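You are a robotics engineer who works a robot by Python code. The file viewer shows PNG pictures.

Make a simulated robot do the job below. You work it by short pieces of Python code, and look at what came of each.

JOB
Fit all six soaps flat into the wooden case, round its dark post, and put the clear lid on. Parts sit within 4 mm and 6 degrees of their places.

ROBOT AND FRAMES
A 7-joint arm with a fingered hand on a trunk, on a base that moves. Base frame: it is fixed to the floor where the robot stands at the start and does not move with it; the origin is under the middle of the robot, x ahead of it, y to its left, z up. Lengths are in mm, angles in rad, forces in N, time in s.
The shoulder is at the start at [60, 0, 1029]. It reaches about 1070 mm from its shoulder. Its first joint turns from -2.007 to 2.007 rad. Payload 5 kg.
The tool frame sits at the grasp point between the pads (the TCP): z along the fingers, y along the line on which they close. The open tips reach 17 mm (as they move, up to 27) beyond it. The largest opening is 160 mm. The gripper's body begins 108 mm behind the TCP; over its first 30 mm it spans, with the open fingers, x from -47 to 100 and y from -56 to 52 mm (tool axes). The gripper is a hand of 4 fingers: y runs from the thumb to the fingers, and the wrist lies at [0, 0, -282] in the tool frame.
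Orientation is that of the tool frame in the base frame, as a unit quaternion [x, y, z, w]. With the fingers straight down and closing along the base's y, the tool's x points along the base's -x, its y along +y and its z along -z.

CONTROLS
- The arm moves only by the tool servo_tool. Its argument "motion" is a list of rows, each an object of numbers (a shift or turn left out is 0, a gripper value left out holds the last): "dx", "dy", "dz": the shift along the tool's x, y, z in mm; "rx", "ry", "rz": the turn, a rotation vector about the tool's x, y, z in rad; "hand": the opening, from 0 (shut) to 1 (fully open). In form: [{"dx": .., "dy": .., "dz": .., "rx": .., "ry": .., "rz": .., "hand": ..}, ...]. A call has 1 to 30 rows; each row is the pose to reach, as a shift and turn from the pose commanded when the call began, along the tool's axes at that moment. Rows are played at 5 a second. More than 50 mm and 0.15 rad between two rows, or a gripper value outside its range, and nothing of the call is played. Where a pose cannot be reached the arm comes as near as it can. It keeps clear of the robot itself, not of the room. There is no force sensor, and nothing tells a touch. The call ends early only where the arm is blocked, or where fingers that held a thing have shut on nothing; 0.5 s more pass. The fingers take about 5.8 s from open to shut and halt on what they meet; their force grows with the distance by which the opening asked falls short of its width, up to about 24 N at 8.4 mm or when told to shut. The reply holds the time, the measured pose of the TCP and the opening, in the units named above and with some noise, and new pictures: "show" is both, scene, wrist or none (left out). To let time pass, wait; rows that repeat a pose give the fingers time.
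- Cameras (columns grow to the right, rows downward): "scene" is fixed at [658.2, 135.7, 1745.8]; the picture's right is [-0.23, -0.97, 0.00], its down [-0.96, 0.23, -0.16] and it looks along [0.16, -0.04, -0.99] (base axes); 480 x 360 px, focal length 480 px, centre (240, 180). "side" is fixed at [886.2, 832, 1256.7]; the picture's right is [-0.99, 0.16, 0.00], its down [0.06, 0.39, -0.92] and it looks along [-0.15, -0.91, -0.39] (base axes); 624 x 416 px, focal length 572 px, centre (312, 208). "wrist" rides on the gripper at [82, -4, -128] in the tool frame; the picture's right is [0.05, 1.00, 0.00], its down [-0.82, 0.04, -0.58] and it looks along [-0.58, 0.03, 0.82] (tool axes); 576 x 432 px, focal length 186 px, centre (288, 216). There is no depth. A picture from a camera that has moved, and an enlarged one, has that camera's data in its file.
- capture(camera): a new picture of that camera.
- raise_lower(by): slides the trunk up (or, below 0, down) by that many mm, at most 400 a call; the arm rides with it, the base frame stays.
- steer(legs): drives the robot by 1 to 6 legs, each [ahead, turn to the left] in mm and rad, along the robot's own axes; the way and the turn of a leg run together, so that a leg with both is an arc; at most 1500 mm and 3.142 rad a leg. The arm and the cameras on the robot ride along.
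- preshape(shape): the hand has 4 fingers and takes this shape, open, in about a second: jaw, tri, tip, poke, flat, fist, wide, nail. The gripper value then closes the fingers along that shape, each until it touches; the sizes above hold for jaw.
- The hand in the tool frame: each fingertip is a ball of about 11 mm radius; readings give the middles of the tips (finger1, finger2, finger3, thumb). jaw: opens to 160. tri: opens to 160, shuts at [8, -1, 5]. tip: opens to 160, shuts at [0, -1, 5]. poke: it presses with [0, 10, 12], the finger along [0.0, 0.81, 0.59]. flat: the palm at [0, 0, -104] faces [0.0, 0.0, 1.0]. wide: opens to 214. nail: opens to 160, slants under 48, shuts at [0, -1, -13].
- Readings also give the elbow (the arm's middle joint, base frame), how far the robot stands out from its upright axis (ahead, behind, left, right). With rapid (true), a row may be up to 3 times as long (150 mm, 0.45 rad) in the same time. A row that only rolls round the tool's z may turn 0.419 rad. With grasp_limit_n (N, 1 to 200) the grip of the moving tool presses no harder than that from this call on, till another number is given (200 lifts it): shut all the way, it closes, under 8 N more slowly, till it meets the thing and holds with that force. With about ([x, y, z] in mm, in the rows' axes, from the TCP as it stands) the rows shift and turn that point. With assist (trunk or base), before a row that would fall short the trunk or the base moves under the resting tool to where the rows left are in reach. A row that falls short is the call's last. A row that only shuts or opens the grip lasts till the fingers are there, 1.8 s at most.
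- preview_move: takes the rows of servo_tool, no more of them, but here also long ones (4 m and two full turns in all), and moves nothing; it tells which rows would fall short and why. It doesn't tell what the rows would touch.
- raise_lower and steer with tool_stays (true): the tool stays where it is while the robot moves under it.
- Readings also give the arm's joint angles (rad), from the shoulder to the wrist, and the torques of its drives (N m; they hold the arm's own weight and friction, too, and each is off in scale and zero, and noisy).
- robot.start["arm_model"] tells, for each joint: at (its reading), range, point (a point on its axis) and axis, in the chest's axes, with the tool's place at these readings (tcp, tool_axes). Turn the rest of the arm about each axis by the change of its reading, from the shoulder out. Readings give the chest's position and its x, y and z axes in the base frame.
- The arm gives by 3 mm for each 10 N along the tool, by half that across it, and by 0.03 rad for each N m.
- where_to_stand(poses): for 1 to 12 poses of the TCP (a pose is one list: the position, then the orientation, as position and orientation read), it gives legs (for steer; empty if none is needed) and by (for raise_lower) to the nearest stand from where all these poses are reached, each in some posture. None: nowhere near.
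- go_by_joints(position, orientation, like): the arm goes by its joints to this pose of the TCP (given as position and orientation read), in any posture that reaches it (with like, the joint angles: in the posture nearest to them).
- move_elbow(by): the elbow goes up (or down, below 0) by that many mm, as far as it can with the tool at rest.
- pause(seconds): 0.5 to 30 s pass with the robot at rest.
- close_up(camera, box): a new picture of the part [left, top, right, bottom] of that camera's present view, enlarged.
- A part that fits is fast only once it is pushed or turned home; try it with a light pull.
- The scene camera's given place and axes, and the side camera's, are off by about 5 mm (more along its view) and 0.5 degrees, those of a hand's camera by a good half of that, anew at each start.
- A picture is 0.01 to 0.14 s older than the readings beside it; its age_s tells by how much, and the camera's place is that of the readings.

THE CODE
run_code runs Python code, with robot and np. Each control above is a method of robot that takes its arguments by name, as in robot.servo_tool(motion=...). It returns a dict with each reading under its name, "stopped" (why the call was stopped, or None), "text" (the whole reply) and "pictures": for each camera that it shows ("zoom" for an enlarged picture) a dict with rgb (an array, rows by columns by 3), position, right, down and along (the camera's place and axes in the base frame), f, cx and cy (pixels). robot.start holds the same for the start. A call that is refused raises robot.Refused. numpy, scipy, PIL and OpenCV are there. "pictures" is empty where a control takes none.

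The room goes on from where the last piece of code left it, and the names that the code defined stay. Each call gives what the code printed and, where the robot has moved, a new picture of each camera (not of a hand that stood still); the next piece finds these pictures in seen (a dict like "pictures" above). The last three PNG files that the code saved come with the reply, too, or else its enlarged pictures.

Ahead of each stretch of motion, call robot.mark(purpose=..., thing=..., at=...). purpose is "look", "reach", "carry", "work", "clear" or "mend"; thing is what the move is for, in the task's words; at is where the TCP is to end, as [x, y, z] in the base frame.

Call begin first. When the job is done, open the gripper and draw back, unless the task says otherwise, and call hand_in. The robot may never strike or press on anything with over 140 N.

Request:
begin()

```text
The code runs in /workdir/runs/start0.
clock: 0.0
position: [544.2, -36.5, 973.3]
orientation: [0.0, 1.0, 0.0, 0.0]
finger_gap: 159.8
shape: jaw
fingertips: [[30.0, 90.6, 6.9], [0.5, 89.4, 7.1], [-30.2, 89.8, 6.9], [-0.4, -91.5, 3.7]]
joint angles: [0.178, 0.206, 0.115, 1.841, -0.386, 1.29, -1.983]
joint torques: [-0.77, -16.09, 0.93, -12.04, 0.09, 0.61, -0.1]
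elbow: [175.8, -16.0, 1397.4]
trunk travel left (down, up): [-638.0, 352.0]
robot x, y, heading: [0.3, 0.1, 0.004]
stands out: [604.0, 302.0, 345.0, 345.0]
chest position: [1.6, -0.7, 1028.5]
chest axes: [[1.0, 0.0, -0.0001], [0.0, 1.0, 0.0], [0.0001, 0.0, 1.0]]
at 0 s; pictures: scene, wrist, side
```

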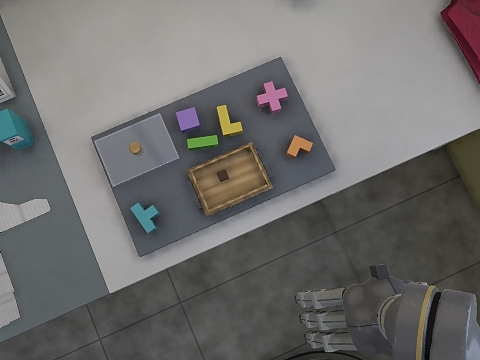

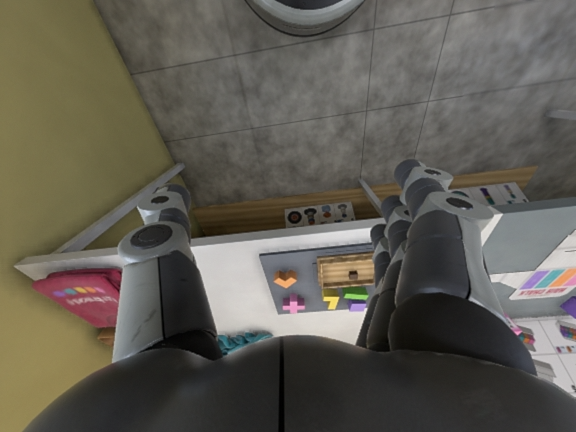

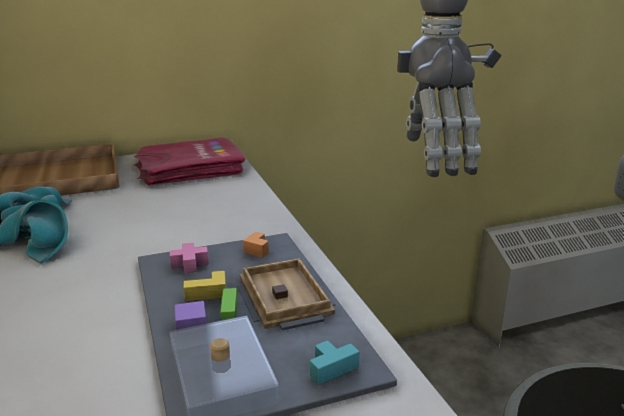

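```python
import json
from PIL import Image
S=robot.start
print(S.keys())
for k,v in S.items():
    if k not in('pictures','text'): print(k,v)
for c,p in S['pictures'].items():
    print(c,{k:(v if k!='rgb' else v.shape) for k,v in p.items()})
r=robot.close_up(camera='scene',box=[80,45,350,265])
print(r['text'])
Z0=r['pictures']['zoom']
print({k:(v if k!='rgb' else v.shape) for k,v in Z0.items()})
r=robot.close_up(camera='side',box=[130,220,410,416])
Z1=r['pictures']['zoom']
print({k:(v if k!='rgb' else v.shape) for k,v in Z1.items()})
```

```text
dict_keys(['stopped', 'text', 'clock', 'position', 'orientation', 'finger_gap', 'shape', 'fingertips', 'joint angles', 'joint torques', 'elbow', 'trunk travel left (down, up)', 'robot x, y, heading', 'stands out', 'chest position', 'chest axes', 'pictures', 'arm_model'])
stopped None
clock 0.0
position [544.2, -36.5, 973.3]
orientation [0.0, 1.0, 0.0, 0.0]
finger_gap 159.8
shape jaw
fingertips [[30.0, 90.6, 6.9], [0.5, 89.4, 7.1], [-30.2, 89.8, 6.9], [-0.4, -91.5, 3.7]]
joint angles [0.178, 0.206, 0.115, 1.841, -0.386, 1.29, -1.983]
joint torques [-0.77, -16.09, 0.93, -12.04, 0.09, 0.61, -0.1]
elbow [175.8, -16.0, 1397.4]
trunk travel left (down, up) [-638.0, 352.0]
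robot x, y, heading [0.3, 0.1, 0.004]
stands out [604.0, 302.0, 345.0, 345.0]
chest position [1.6, -0.7, 1028.5]
chest axes [[1.0, 0.0, -0.0001], [0.0, 1.0, 0.0], [0.0001, 0.0, 1.0]]
arm_model {'at': [0.17767, 0.20647, 0.11519, 1.84167, -0.38624, 1.28962, -1.98339], 'range': [[-1.95477, 1.95477], [-0.31416, 2.70526], [-2.56563, 2.56563], [0.03491, 2.56563], [-2.86234, 2.86234], [-2.86234, 2.86234], [-3.00197, 3.00197]], 'point': [[60.0, 0.0, -99.9], [59.9, 0.0, 0.1], [83.4, -4.3, 113.7], [176.7, -16.4, 370.7], [306.4, -24.3, 348.2], [543.6, -36.8, 225.7], [543.6, -36.8, 155.7]], 'axis': [[0.0001, 0.0, -1.0], [0.1768, 0.9842, 0.0], [0.2018, -0.0363, 0.9788], [0.0648, 0.9976, 0.0236], [0.8876, -0.0468, -0.4581], [0.3472, 0.7933, -0.5001], [0.0, 0.0001, -1.0]], 'slides': [False, False, False, False, False, False, False], 'tcp': [543.7, -36.8, -56.0], 'tool_axes': [[-1.0, 0.0, 0.0], [0.0, 1.0, 0.0001], [0.0, 0.0001, -1.0]]}
scene {'position': array([ 658.2,  135.7, 1745.8]), 'right': array([-0.2288, -0.9735,  0.    ]), 'down': array([-0.9606,  0.2258, -0.1621]), 'along': array([ 0.1578, -0.0371, -0.9868]), 'f': 479.9, 'cx': 240.0, 'cy': 180.0, 'age_s': 0.094, 'rgb': (360, 480, 3)}
wrist {'position': array([ 461.7,  -40.4, 1100. ]), 'right': array([-0.0529,  0.9986,  0.0021]), 'down': array([0.8154, 0.0419, 0.5774]), 'along': array([ 0.5765,  0.0323, -0.8165]), 'f': 185.5, 'cx': 288.0, 'cy': 216.0, 'age_s': 0.087, 'rgb': (432, 576, 3)}
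side {'position': array([ 886.2,  832. , 1256.7]), 'right': array([-0.9871,  0.1599,  0.    ]), 'down': array([ 0.0627,  0.3874, -0.9198]), 'along': array([-0.147 , -0.9079, -0.3924]), 'f': 571.5, 'cx': 312.0, 'cy': 208.0, 'age_s': 0.083, 'rgb': (416, 624, 3)}
1.64 times; it has an f, cx and cy of its own
{'position': array([ 658.2,  135.7, 1745.8]), 'right': array([-0.2288, -0.9735,  0.    ]), 'down': array([-0.9606,  0.2258, -0.1621]), 'along': array([ 0.1578, -0.0371, -0.9868]), 'f': 785.2, 'cx': 280.9, 'cy': 220.9, 'age_s': 0.094, 'rgb': (360, 480, 3)}
{'position': array([ 886.2,  832. , 1256.7]), 'right': array([-0.9871,  0.1599,  0.    ]), 'down': array([ 0.0627,  0.3874, -0.9198]), 'along': array([-0.147 , -0.9079, -0.3924]), 'f': 1212.9, 'cx': 401.1, 'cy': -25.5, 'age_s': 0.083, 'rgb': (416, 624, 3)}
at 0 s; pictures: 002_zoom.png, 003_zoom.png
```

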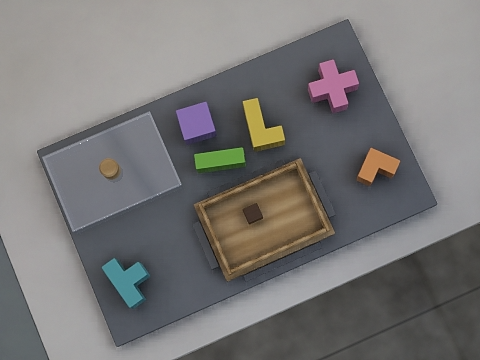

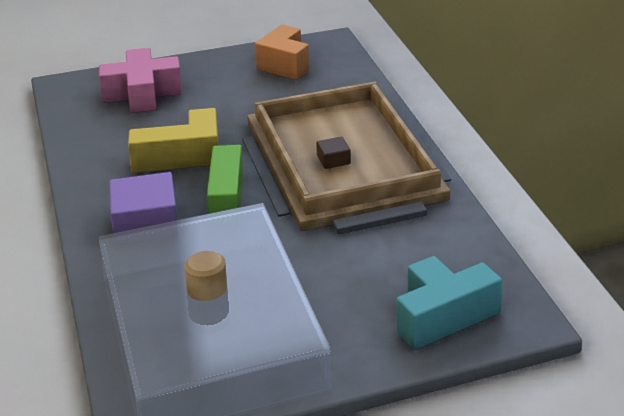

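```python
Z={}
def zoom(name,cam,box,scale=2):
    r=robot.close_up(camera=cam,box=box)
    p=r['pictures']['zoom']; Z[name]=p
    im=Image.fromarray(p['rgb']); 
    im=im.resize((im.width*scale,im.height*scale),Image.BICUBIC)
    im.save(name+'.png')
    print(name,r['text'],p['f'],p['cx'],p['cy'],p['rgb'].shape)
    return p
zoom('case_sc','scene',[175,135,287,219])
zoom('case_sd','side',[228,250,348,330])
```

```text
case_sc 4.29 times; it has an f, cx and cy of its own 2056.6 278.6 192.9 (360, 480, 3)
case_sd 5.20 times; it has an f, cx and cy of its own 2971.7 436.8 -218.4 (416, 624, 3)
at 0 s; pictures: case_sc.png, case_sd.png
```

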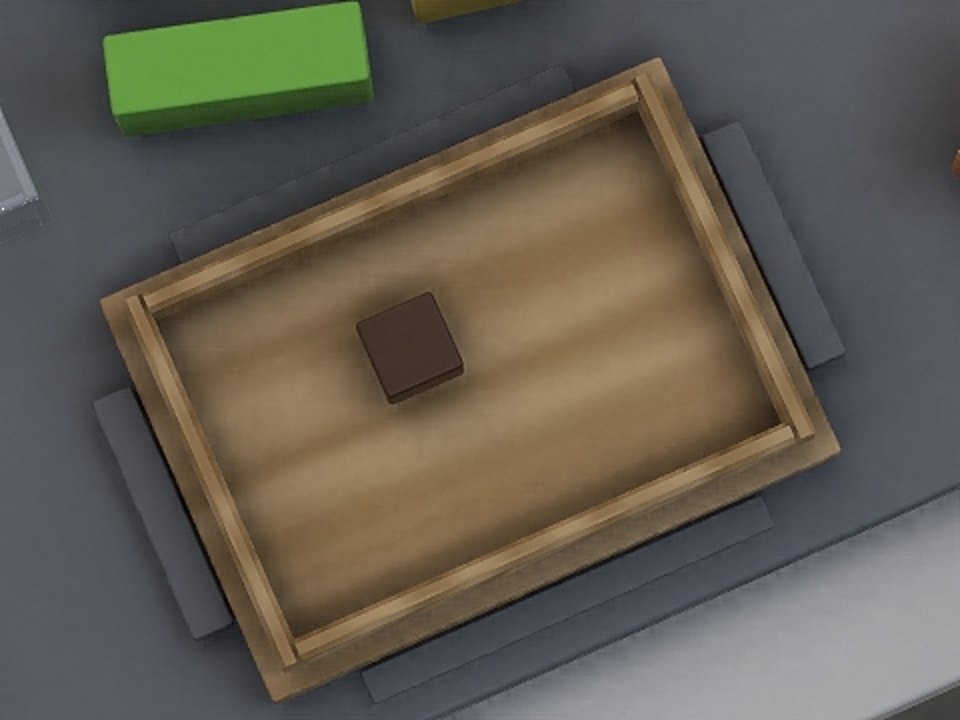

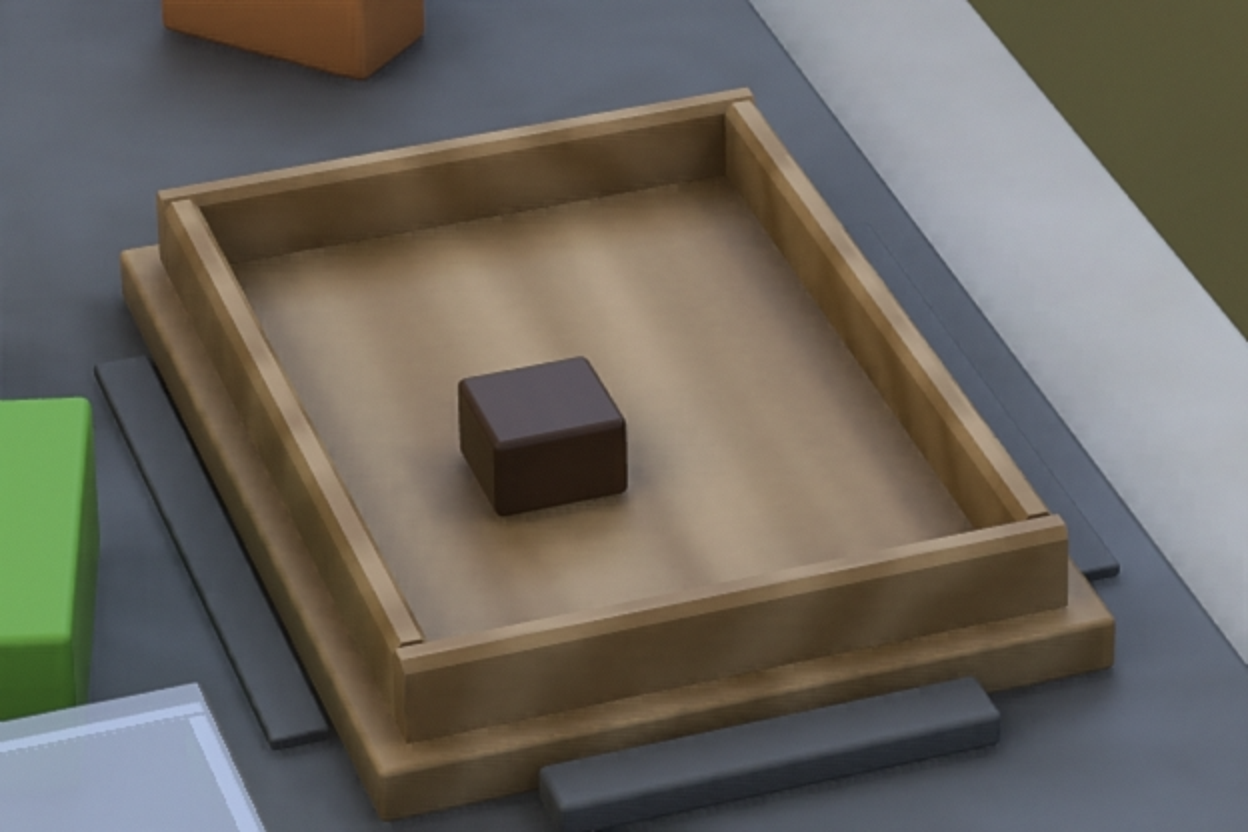

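```python
zoom('pgy_sc','scene',[168,92,252,155])
zoom('po_sc','scene',[230,74,350,164])
zoom('lid_sc','scene',[82,106,194,190])
```

```text
pgy_sc 5.71 times; it has an f, cx and cy of its own 2742.1 411.4 502.9 (360, 480, 3)
po_sc 4.00 times; it has an f, cx and cy of its own 1919.4 40.0 424.0 (360, 480, 3)
lid_sc 4.29 times; it has an f, cx and cy of its own 2056.6 677.1 317.1 (360, 480, 3)
at 0 s; pictures: pgy_sc.png, po_sc.png, lid_sc.png
```

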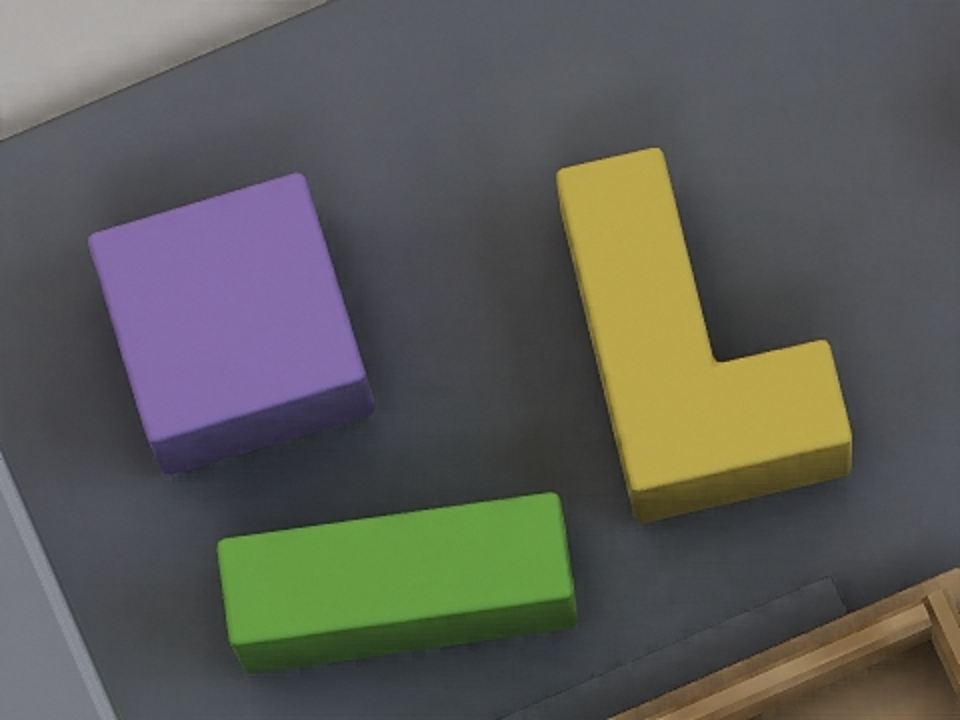

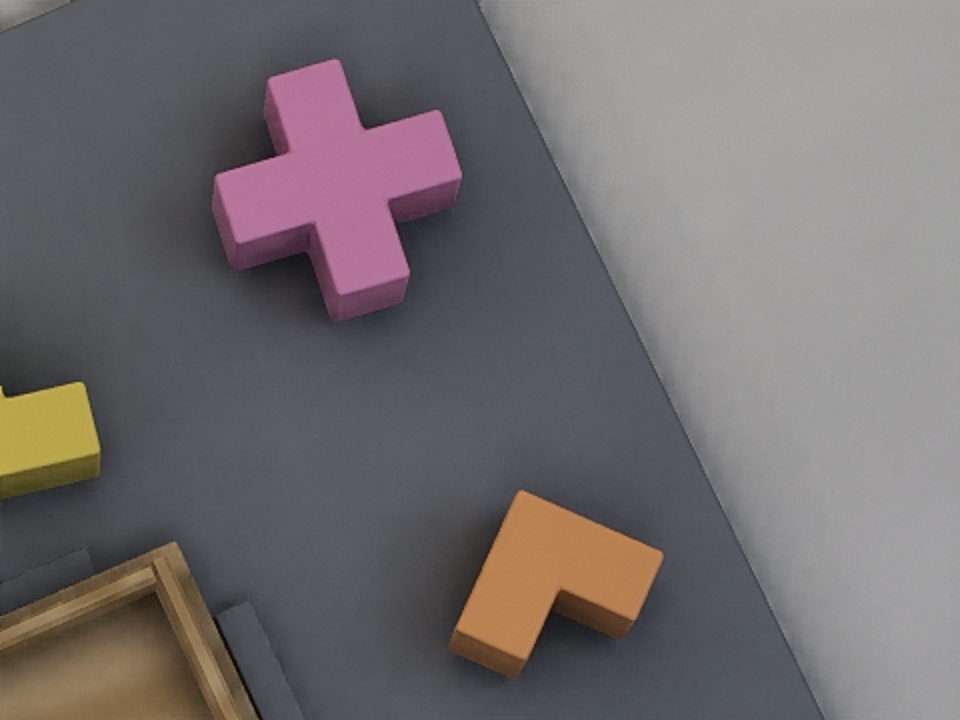

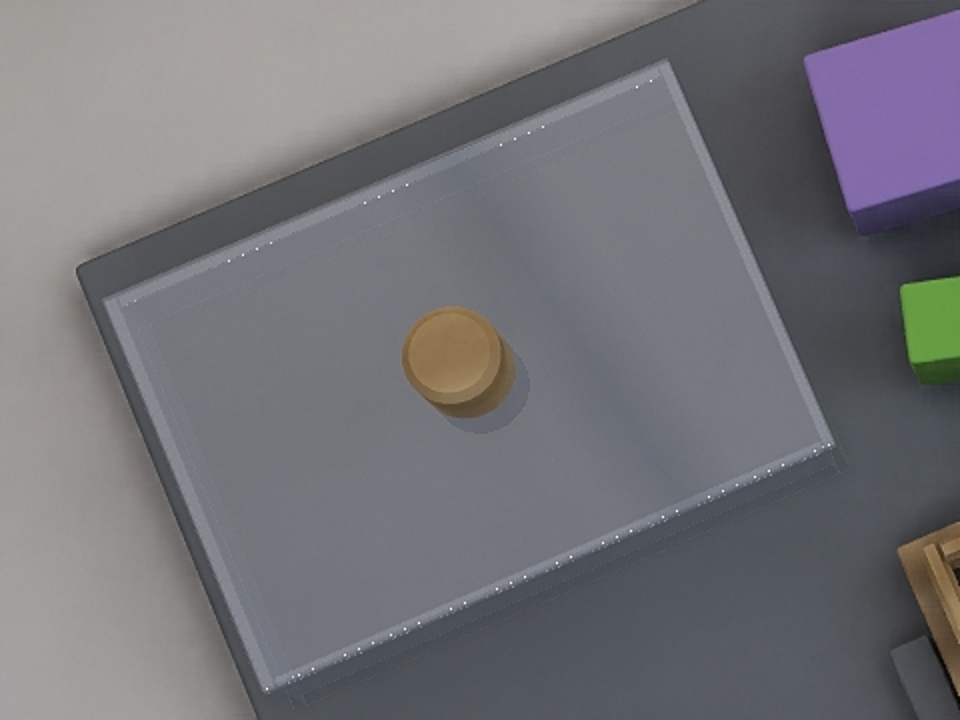

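```python
zoom('pgy_sd','side',[155,262,260,332])
zoom('po_sd','side',[164,215,278,291])
zoom('lid_sd','side',[148,308,310,416])
```

```text
pgy_sd 5.94 times; it has an f, cx and cy of its own 3396.2 933.0 -320.9 (416, 624, 3)
po_sd 5.47 times; it has an f, cx and cy of its own 3128.1 810.1 -38.3 (416, 624, 3)
lid_sd 3.85 times; it has an f, cx and cy of its own 2201.2 631.7 -385.2 (416, 624, 3)
at 0 s; pictures: pgy_sd.png, po_sd.png, lid_sd.png
```

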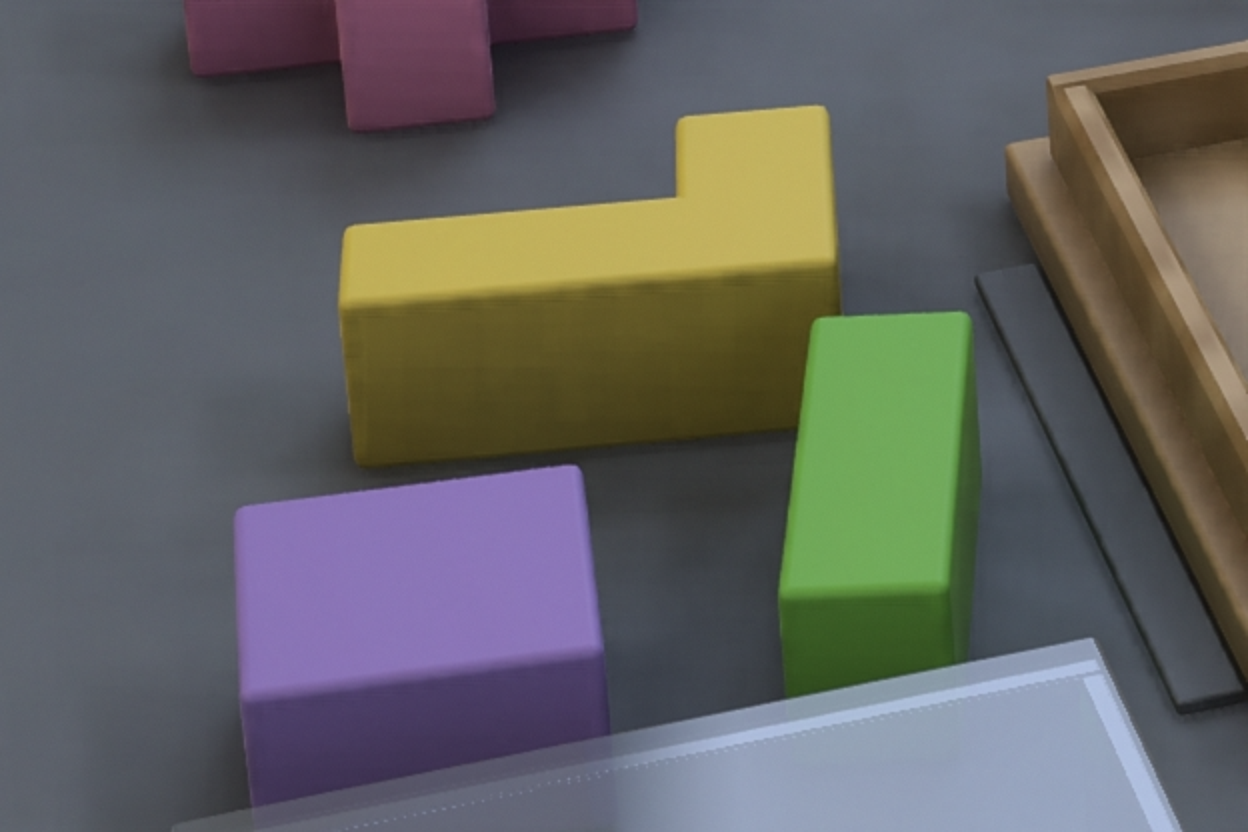

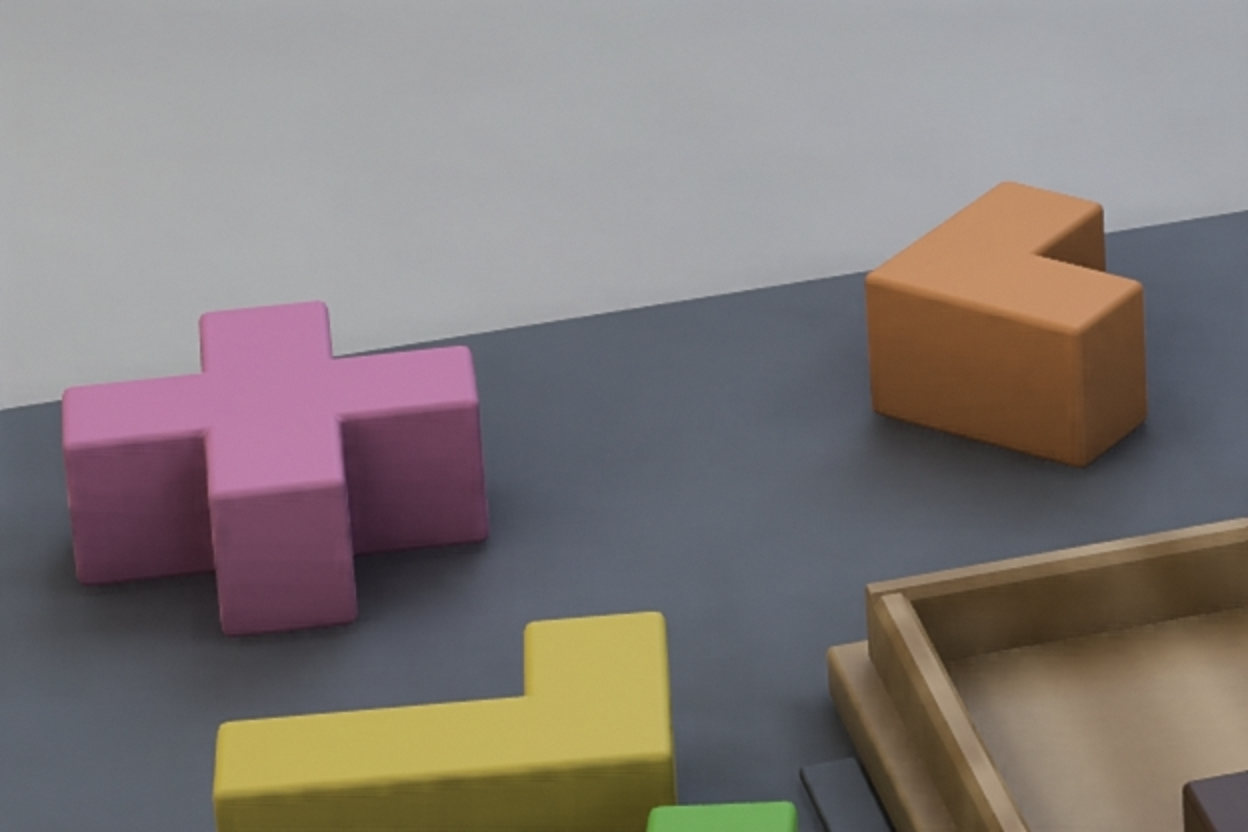

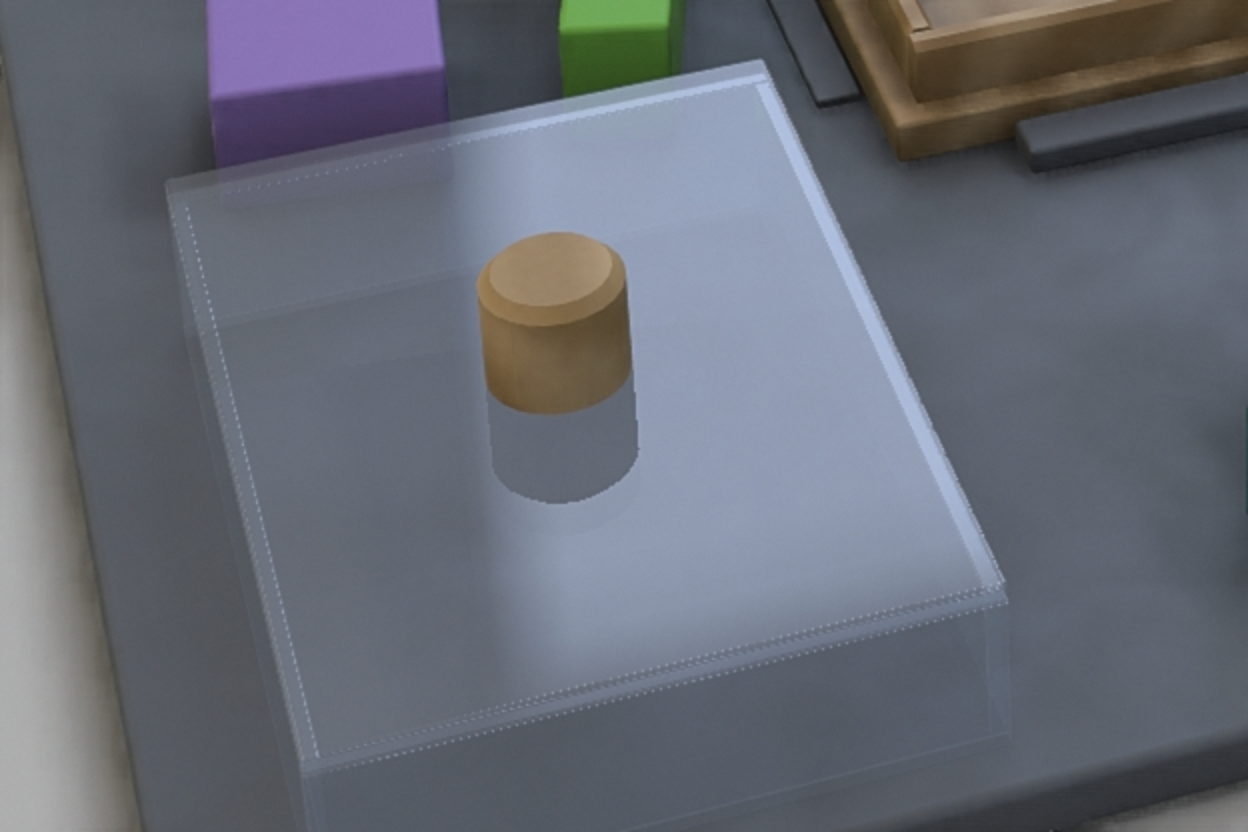

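```python
zoom('t_sc','scene',[105,190,201,262])
zoom('t_sd','side',[295,325,406,399])
zoom('all_wr','wrist',[252,230,380,326])
```

```text
t_sc 5.00 times; it has an f, cx and cy of its own 2399.3 675.0 -50.0 (360, 480, 3)
t_sd 5.62 times; it has an f, cx and cy of its own 3212.6 95.6 -657.7 (416, 624, 3)
all_wr 4.50 times; it has an f, cx and cy of its own 834.5 162.0 -63.0 (432, 576, 3)
at 0 s; pictures: t_sc.png, t_sd.png, all_wr.png
```

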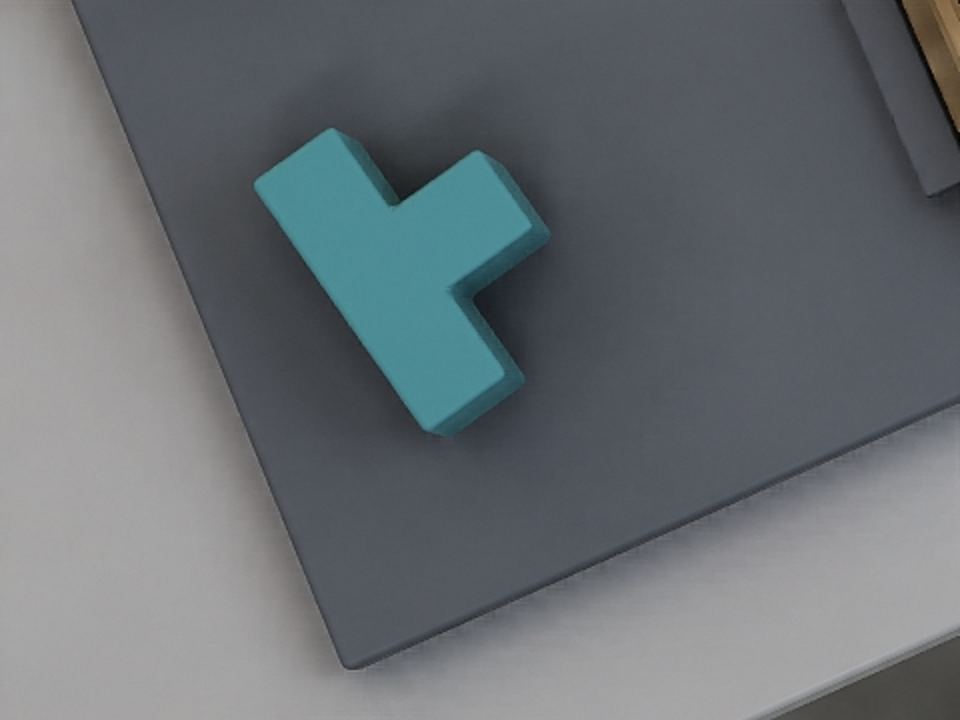

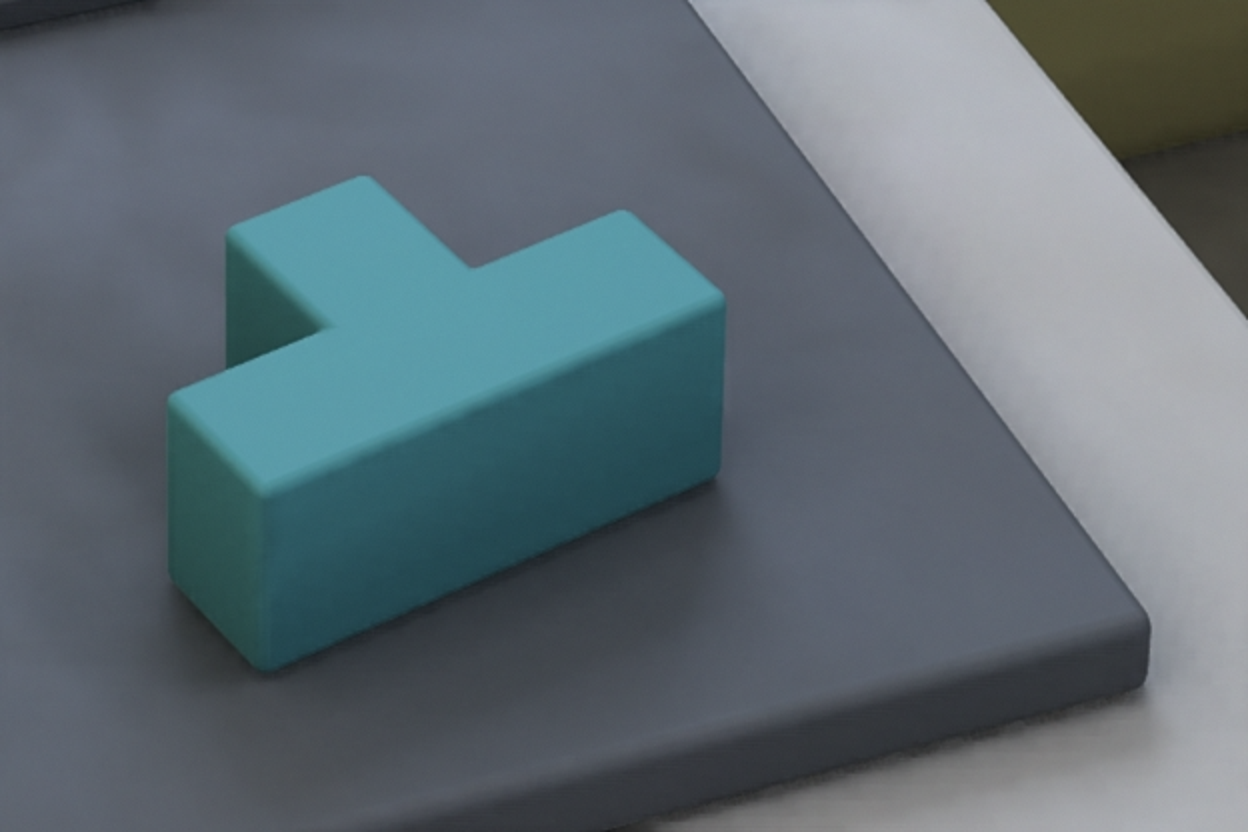

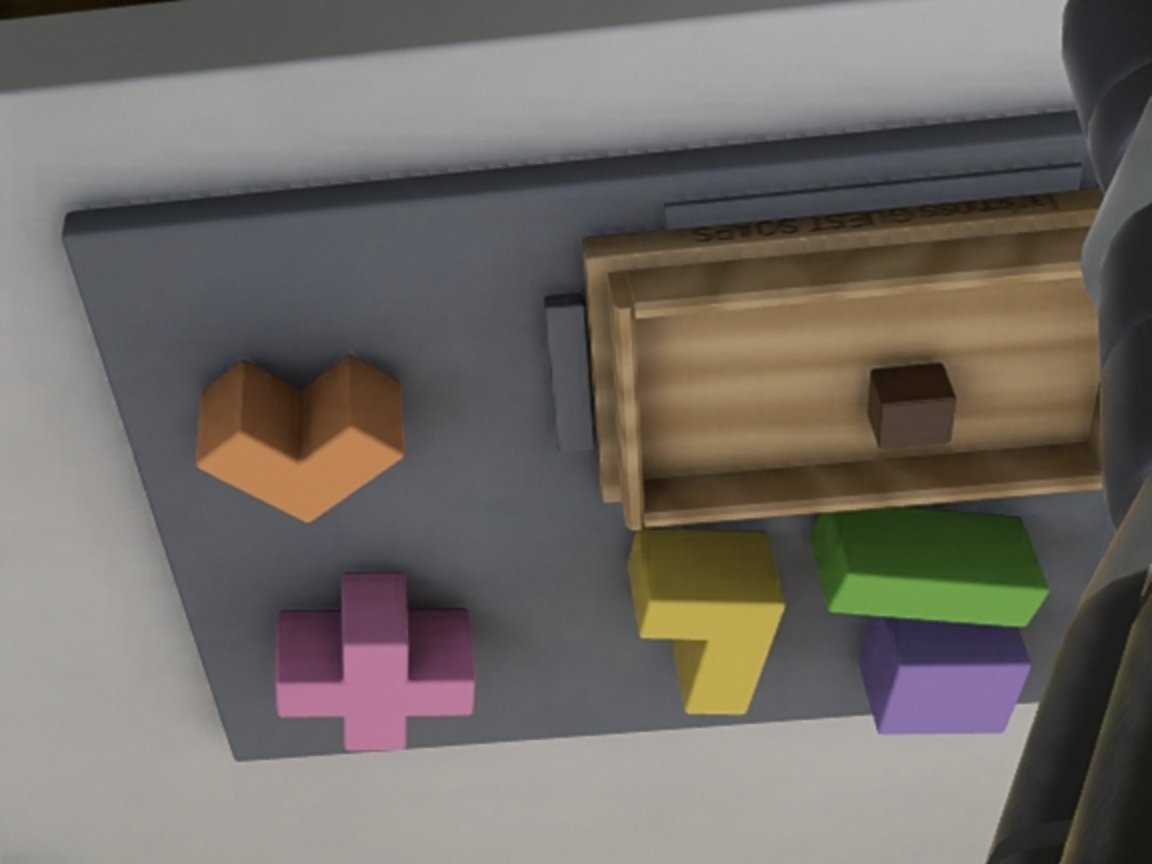

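```python
from scipy.spatial.transform import Rotation as Rot
from scipy.optimize import least_squares
import cv2
np.set_printoptions(precision=2,suppress=True,linewidth=160)
def camR(p):
    R=np.array([p['right'],p['down'],p['along']],float)
    u,s,vt=np.linalg.svd(R); return u@vt
def proj(p,X,d=None,s=2):
    R=camR(p); C=np.array(p['position'],float)
    if d is not None:
        C=C+R.T@d[:3]; R=Rot.from_rotvec(d[3:]).as_matrix()@R
    Y=(np.atleast_2d(X)-C)@R.T
    return np.c_[p['f']*Y[:,0]/Y[:,2]+p['cx'],p['f']*Y[:,1]/Y[:,2]+p['cy']]*s
def ray(p,uv,d=None,s=2):
    R=camR(p); C=np.array(p['position'],float)
    if d is not None:
        C=C+R.T@d[:3]; R=Rot.from_rotvec(d[3:]).as_matrix()@R
    v=R.T@np.array([(uv[0]/s-p['cx'])/p['f'],(uv[1]/s-p['cy'])/p['f'],1]); return C,v/np.linalg.norm(v)
def onz(p,uv,z,d=None,s=2):
    C,v=ray(p,uv,d,s); return C+v*(z-C[2])/v[2]
def tri(rs):
    A=np.zeros((3,3));b=np.zeros(3)
    for C,v in rs:
        M=np.eye(3)-np.outer(v,v);A+=M;b+=M@C
    return np.linalg.solve(A,b)
obs={
'puA':{'pgy_sc':(88,236),'pgy_sd':(241,697),'all_wr':(1005,732)},
'puB':{'pgy_sc':(302,172),'pgy_sd':(235,508),'all_wr':(879,733)},
'puC':{'pgy_sc':(365,377),'pgy_sd':(580,464),'all_wr':(899,665)},
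'puD':{'pgy_sc':(153,442),'pgy_sd':(602,650),'all_wr':(1030,663)},
'grA':{'pgy_sc':(217,541),'pgy_sd':(779,594),'all_wr':(1029,625)},
'grB':{'pgy_sc':(559,491),'pgy_sd':(812,318),'all_wr':(829,611)},
'grC':{'pgy_sc':(574,594),'pgy_sd':(969,311),'all_wr':(843,575)},
'grD':{'pgy_sc':(232,645),'pgy_sd':(948,588),'all_wr':(1047,590)},
'yeA':{'pgy_sc':(556,170),'pgy_sd':(339,305),'all_wr':(746,713)},
'yeB':{'pgy_sc':(661,147),'pgy_sd':(345,226),'all_wr':(686,713)},
'yeC':{'pgy_sc':(716,362),'pgy_sd':(677,198),'all_wr':(711,639)},
'yeD':{'pgy_sc':(828,339),'pgy_sd':(678,117),'all_wr':(640,638)},
'yeE':{'pgy_sc':(852,441),'pgy_sd':(827,105),'all_wr':(648,601)},
'yeF':{'pgy_sc':(634,491),'pgy_sd':(836,262),'all_wr':(784,603)},
'orA':{'po_sc':(520,490),'po_sd':(866,275),'all_wr':(308,523)},
'orB':{'po_sc':(664,553),'po_sd':(1006,180),'all_wr':(196,465)},
'orC':{'po_sc':(635,620),'po_sd':(1104,205),'all_wr':(241,431)},
'orD':{'po_sc':(559,588),'po_sd':(1035,254),'all_wr':(299,461)},
'orE':{'po_sc':(525,660),'po_sd':(1143,284),'all_wr':(351,425)},
'orF':{'po_sc':(455,629),'po_sd':(1078,333),'all_wr':(404,455)},
'piA':{'po_sc':(268,77),'po_sd':(66,446),'all_wr':(405,749)},
'piB':{'po_sc':(339,58),'po_sd':(62,390),'all_wr':(345,750)},
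'piC':{'po_sc':(441,110),'po_sd':(200,313),'all_wr':(280,717)},
'piD':{'po_sc':(462,178),'po_sd':(326,301),'all_wr':(277,682)},
'piE':{'po_sc':(410,274),'po_sd':(471,346),'all_wr':(343,644)},
'piF':{'po_sc':(338,294),'po_sd':(478,401),'all_wr':(409,643)},
'piG':{'po_sc':(236,243),'po_sd':(346,481),'all_wr':(475,679)},
'piH':{'po_sc':(215,174),'po_sd':(212,494),'all_wr':(472,714)},
'teA':{'t_sc':(253,184),'t_sd':(263,495)},
'teB':{'t_sc':(332,126),'t_sd':(167,397)},
'teC':{'t_sc':(477,149),'t_sd':(226,232)},
'teD':{'t_sc':(533,228),'t_sd':(366,174)},
'teE':{'t_sc':(505,376),'t_sd':(625,208)},
'teF':{'t_sc':(427,433),'t_sd':(726,296)},
'poA':{'case_sc':(356,322),'case_sd':(496,445),'all_wr':(951,443)},
'poB':{'case_sc':(431,291),'case_sd':(458,379),'all_wr':(879,447)},
'poC':{'case_sc':(463,363),'case_sd':(586,355),'all_wr':(882,404)},
'poD':{'case_sc':(387,396),'case_sd':(627,418),'all_wr':(955,400)},
'baA':{'case_sc':(100,301),'case_sd':(383,773)},
'baB':{'case_sc':(660,57),'case_sd':(120,252),'all_wr':(603,501)},
'baC':{'case_sc':(841,449),'all_wr':(585,259)},
'baD':{'case_sc':(276,702),'case_sd':(1114,620)},
'matD':{'t_sc':(345,667),'t_sd':(1151,617)},
}
camof=lambda n:n.split('_')[-1]
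cams=['sc','sd','wr']
names=list(obs)
X0=np.array([tri([ray(Z[i],uv) for i,uv in obs[n].items()]) for n in names])
sig={'sc':np.array([3,3,6,.005,.005,.005]),'sd':np.array([3,3,6,.005,.005,.005]),'wr':np.array([2,2,3,.004,.004,.004])}
def res(x):
    D={c:x[6*i:6*i+6] for i,c in enumerate(cams)};X=x[18:].reshape(-1,3);r=[]
    for n,P in zip(names,X):
        for i,uv in obs[n].items(): r+=list((proj(Z[i],P,D[camof(i)])[0]-uv)/1.5)
    for c in cams: r+=list(D[c]/sig[c])
    return np.array(r)
o=least_squares(res,np.r_[np.zeros(18),X0.ravel()],x_scale='jac')
D={c:o.x[6*i:6*i+6] for i,c in enumerate(cams)};X=o.x[18:].reshape(-1,3)
for c in cams: print(c,D[c][:3],np.degrees(D[c][3:]))
print(np.std(o.fun))
P3=dict(zip(names,X))
for n,a,b in zip(names,X0,X): print(n,a,b)
cov=np.linalg.inv(o.jac.T@o.jac); print(np.sqrt(np.diag(cov))[18:24])
```

```text
sc [ 0.8   0.43 -0.69] [ 0.11 -0.04  0.11]
sd [ 1.23  0.27 -1.98] [ 0.23  0.09 -0.22]
wr [-0.07  0.62  1.04] [-0.16  0.21 -0.08]
0.4955355491958328
puA [961.39 194.59 835.53] [962.05 193.51 831.98]
puB [964.23 156.27 835.38] [964.88 155.08 831.85]
puC [926.02 153.18 835.3 ] [926.37 152.17 831.82]
puD [923.14 191.2  835.17] [923.53 190.23 831.58]
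grA [903.51 184.44 835.57] [903.99 183.3  832.07]
grB [898.92 125.67 835.5 ] [899.3  124.41 831.88]
grC [880.84 126.4  835.27] [880.93 125.5  831.69]
grD [885.43 185.15 835.21] [885.56 184.35 831.62]
yeA [954.62 113.34 835.39] [955.16 112.11 831.9 ]
yeB [954.6   94.91 835.68] [955.18  93.59 832.04]
yeC [914.81  94.67 835.57] [915.25  93.21 831.9 ]
yeD [914.66  74.53 835.67] [915.04  73.23 832.03]
yeE [896.25  74.23 835.42] [896.5   73.1  831.89]
yeF [896.02 112.71 835.19] [896.28 111.61 831.7 ]
orA [863.66 -23.29 835.88] [863.88 -24.75 832.33]
orB [840.36 -53.59 835.58] [840.52 -55.13 832.02]
orC [825.9  -42.41 835.43] [826.05 -43.91 831.85]
orD [837.78 -26.77 835.39] [837.94 -28.22 831.92]
orE [822.39 -14.26 835.24] [822.52 -15.66 831.73]
orF [833.61   0.33 835.37] [833.69  -0.99 831.85]
piA [980.02  12.01 835.63] [980.53  10.52 832.06]
piB [981.43  -6.43 835.42] [982.14  -7.97 831.75]
piC [962.45 -27.53 835.84] [963.15 -29.19 832.16]
piD [944.11 -28.82 835.41] [944.64 -30.39 831.9 ]
piE [922.79 -10.39 835.4 ] [923.11 -11.85 831.89]
piF [921.62   8.36 835.58] [921.93   6.89 832.18]
piG [940.06  29.62 835.41] [940.4   28.2  832.02]
piH [958.58  30.63 835.73] [959.03  29.21 832.23]
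teA [796.83 317.45 836.42] [795.94 317.29 831.41]
teB [804.1  300.67 836.48] [803.18 300.45 831.48]
teC [793.53 274.62 836.6 ] [792.6  274.25 831.52]
teD [776.64 267.22 836.67] [775.76 266.75 831.52]
teE [750.43 277.99 836.97] [749.36 277.54 831.71]
teF [743.31 294.47 836.97] [742.18 294.09 831.7 ]
poA [826.77 142.52 831.72] [826.8  141.56 828.21]
poB [830.   124.39 831.42] [830.1  123.33 827.97]
poC [812.1  120.91 831.53] [812.04 119.92 828.05]
poD [808.67 139.02 832.02] [808.56 138.11 828.52]
baA [847.78 198.42 821.1 ] [847.34 197.73 816.  ]
baB [874.08  60.18 819.4 ] [874.38  58.93 815.81]
baC [777.63  41.58 815.08] [775.38  39.93 815.78]
baD [749.39 179.28 821.1 ] [748.42 178.26 815.46]
matD [704.91 322.96 813.37] [703.26 322.73 807.64]
[2.81 2.32 2.64 2.84 2.26 2.67]
at 0 s; pictures: none, as the robot has not moved
```

```python
# case frame (seen from above): a = base +x-ish (4 cells), b = base +y-ish (6 cells)
ctr=(P3['baA']+P3['baB']+P3['baC']+P3['baD'])/4
eb=(P3['baA']-P3['baB']+P3['baD']-P3['baC'])[:2]; print(np.linalg.norm(eb)/2); eb/=np.linalg.norm(eb); ea=np.array([eb[1],-eb[0]])
print(np.linalg.norm((P3['baA']-P3['baD']+P3['baB']-P3['baC'])[:2])/2)
pc=sum(P3['po'+k] for k in 'ABCD')/4
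print(ctr,np.degrees(np.arctan2(ea[1],ea[0])),(pc-ctr)[:2]@ea,(pc-ctr)[:2]@eb)
# cells (x,y) as they lie at present with about yaw 0
CELLS={'purple':[(0,0),(1,0),(0,1),(1,1)],'green':[(0,-1),(0,0),(0,1)],'yellow':[(0,0),(1,0),(2,0),(0,-1)],
'orange':[(0,0),(-1,0),(0,-1)],'pink':[(0,0),(1,0),(-1,0),(0,1),(0,-1)],'teal':[(-1,0),(0,0),(1,0),(0,-1)]}
post=(2,3)
def rot(c,k):
    for _ in range(k): c=[(-y,x) for x,y in c]
    return c
pl={}
for n,c in CELLS.items():
    pl[n]={}
    for k in range(4):
        for i in range(-1,5):
            for j in range(-1,7):
                s=frozenset((x+i,y+j) for x,y in rot(c,k))
                if all(0<=x<4 and 0<=y<6 for x,y in s) and post not in s: pl[n].setdefault(s,[]).append((k,i,j))
sols=[]
def rec(ns,used,cur):
    if not ns: sols.append(dict(cur));return
    for s in pl[ns[0]]:
        if not s&used: rec(ns[1:],used|s,cur+[(ns[0],s)])
rec(list(CELLS),frozenset(),[])
L={'purple':'U','green':'G','yellow':'Y','orange':'O','pink':'P','teal':'T'}
for s in sols:
    for x in range(3,-1,-1):
        print(' '.join(next((L[n] for n in s if (x,y) in s[n]),'#') for y in range(5,-1,-1)))
    print({n:pl[n][s[n]] for n in s});print()
```

```text
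141.16699462358312
100.81288772344006
[811.38 118.71 815.76] 11.026984588721675 10.145421704637016 10.26707403350547
G Y Y Y U U
G Y # P U U
G T P P P O
T T T P O O
{'purple': [(0, 2, 0), (1, 3, 0), (2, 3, 1), (3, 2, 1)], 'green': [(1, 2, 5), (3, 2, 5)], 'yellow': [(3, 3, 4)], 'orange': [(2, 0, 0)], 'pink': [(0, 1, 2), (1, 1, 2), (2, 1, 2), (3, 1, 2)], 'teal': [(1, 0, 4)]}
at 0 s; pictures: none, as the robot has not moved
```

```python
zoom('hand_sd','side',[370,80,520,180])
zoom('hand_sc','scene',[285,255,425,360])
sc=S['pictures']['scene']
for uv in [(108,293),(280,218),(450,145)]: print(onz(sc,uv,800,D['sc'],s=1))
def quat(psi): return (Rot.from_euler('z',psi,degrees=True)*Rot.from_quat([0,1,0,0])).as_quat()
poses=[[952,0,833]+list(quat(-86)),[944,173,833]+list(quat(4)),[775,290,833]+list(quat(-157)),[843,-28,833]+list(quat(-37)),[785,143,843]+list(quat(-79)),[811,119,900]+list(quat(11)),[950,290,900]+list(quat(11)),[950,290,900]+list(quat(-79))]
r=robot.where_to_stand(poses=[[float(a) for a in p] for p in poses]); print(r['text'])
```

```text
hand_sd 4.16 times; it has an f, cx and cy of its own 2377.3 -241.3 532.5 (416, 624, 3)
hand_sc 3.43 times; it has an f, cx and cy of its own 1645.2 -154.3 -257.1 (360, 480, 3)
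[650.   396.57 800.  ]
[714.98  39.63 800.  ]
[ 780.29 -330.75  800.  ]
legs: [[0.0, 0.464], [335.4, 0.0], [0.0, -0.464]]
by: 0.0
at 0 s; pictures: scene, wrist, side, hand_sd.png, hand_sc.png
```

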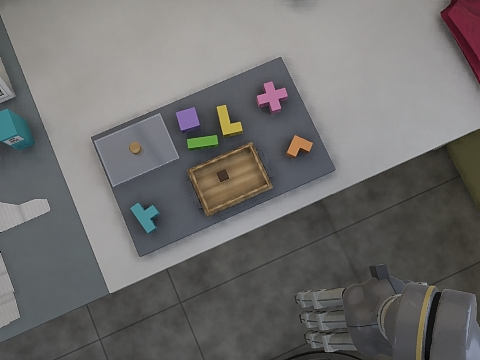

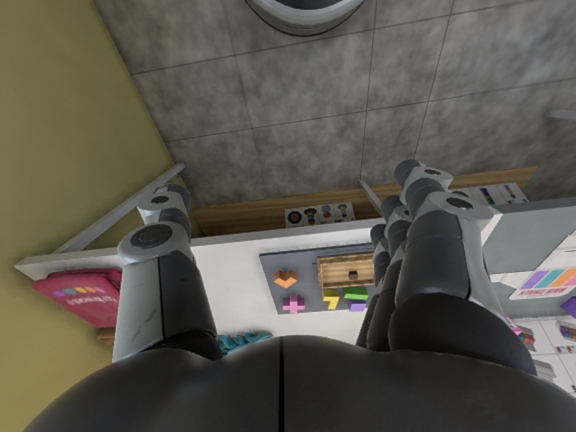

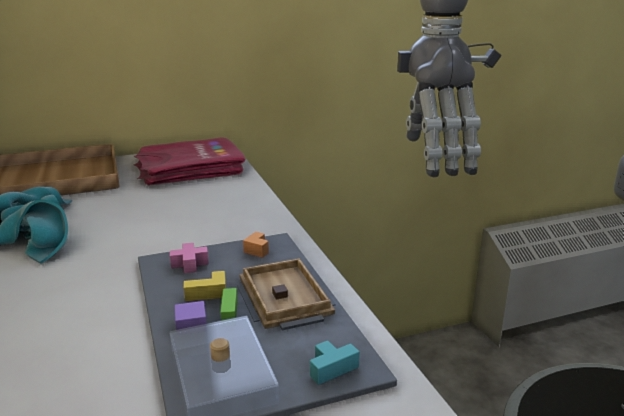

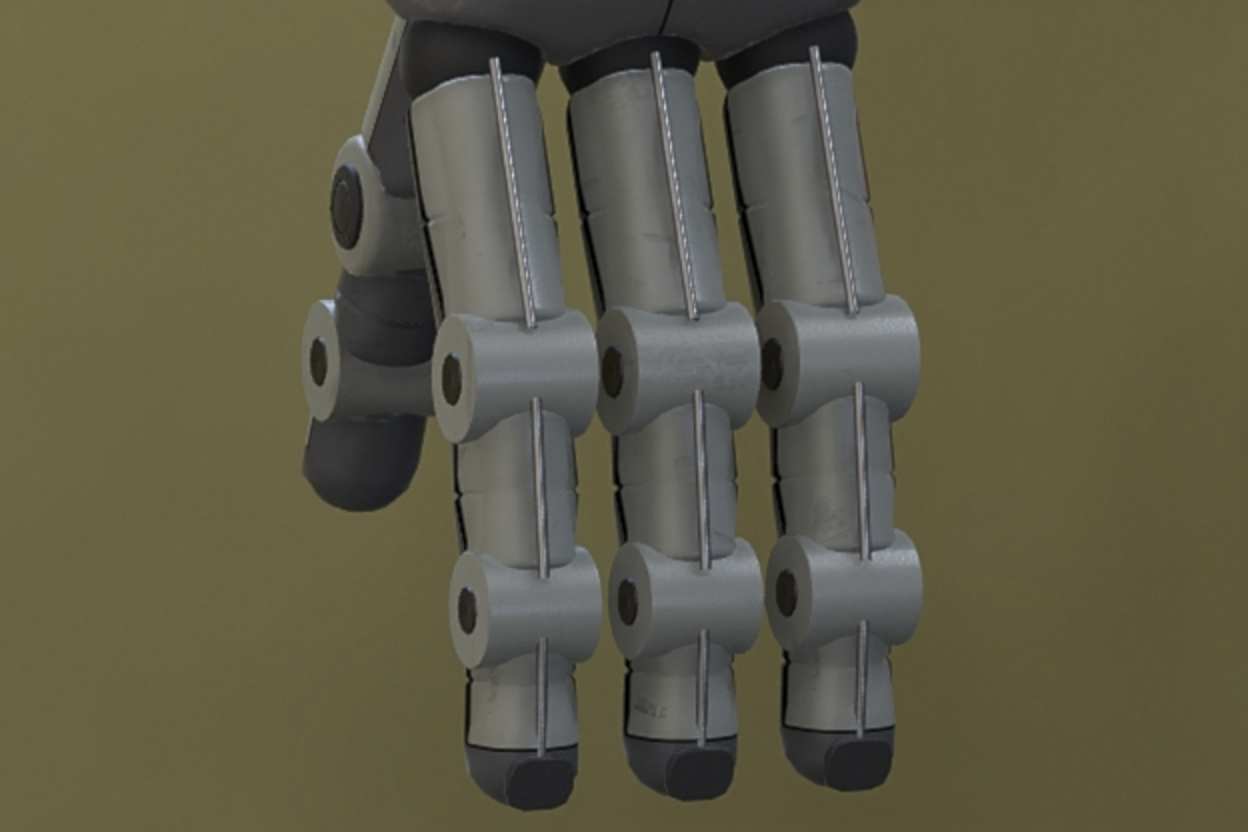

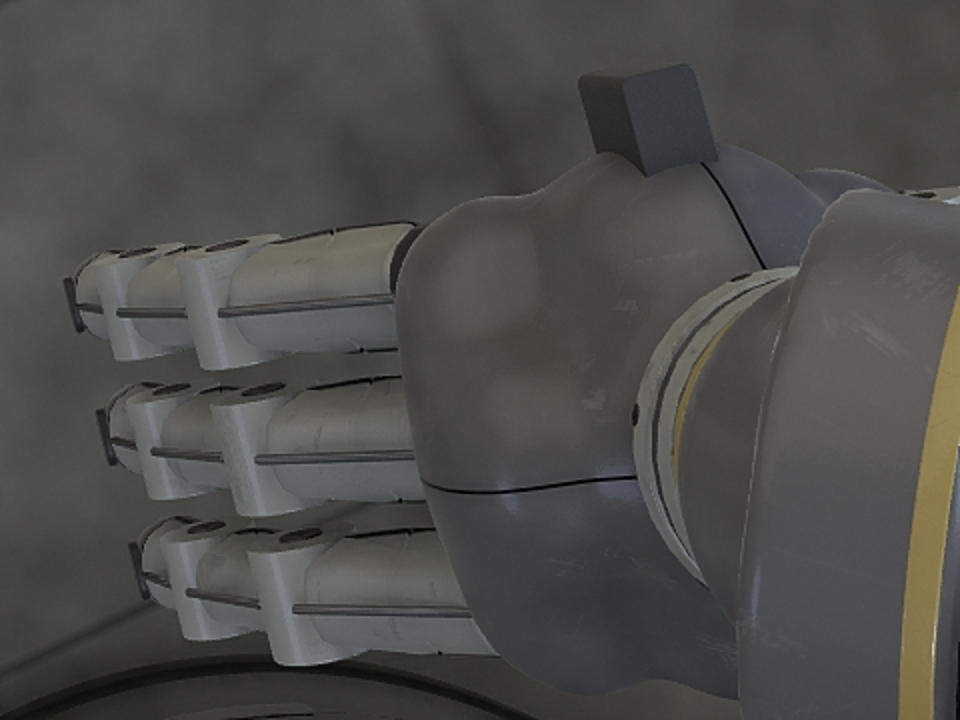

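```python
def zavg(name,cam,box,n=4):
    ims=[]
    for i in range(n):
        p=robot.close_up(camera=cam,box=box)['pictures']['zoom']; ims.append(p['rgb'].astype(np.float32))
    p=dict(p); p['rgb']=np.mean(ims,0); Z[name]=p; return p
def crop(name,box,k,out,stretch=False):
    a=Z[name]['rgb'][box[1]:box[3],box[0]:box[2]].astype(np.float32)
    if stretch:
        lo,hi=np.percentile(a,[.5,99.5]); a=(a-lo)/(hi-lo)*255
    a=cv2.resize(a,None,fx=k,fy=k,interpolation=cv2.INTER_CUBIC)
    Image.fromarray(np.clip(a,0,255).astype(np.uint8)).save(out)
p=zavg('c1_sd','side',[255,304,291,328+0]); print(p['f'],p['cx'],p['cy'],p['rgb'].shape)
crop('c1_sd',[0,0,624,416],2,'a.png',True)
p=zavg('c2_sd','side',[308,293,344,317]); print(p['f'],p['cx'],p['cy'],p['rgb'].shape)
crop('c2_sd',[0,0,624,416],2,'b.png',True)
p=zavg('c3_sc','scene',[248,172,280,196]); print(p['f'],p['cx'],p['cy'],p['rgb'].shape)
crop('c3_sc',[0,0,480,360],2,'c.png',True)
```

```text
9143.6 936.0 -1520.0 (416, 624, 3)
9143.6 88.0 -1344.0 (416, 624, 3)
7197.9 -120.0 120.0 (360, 480, 3)
at 0 s; pictures: a.png, b.png, c.png
```

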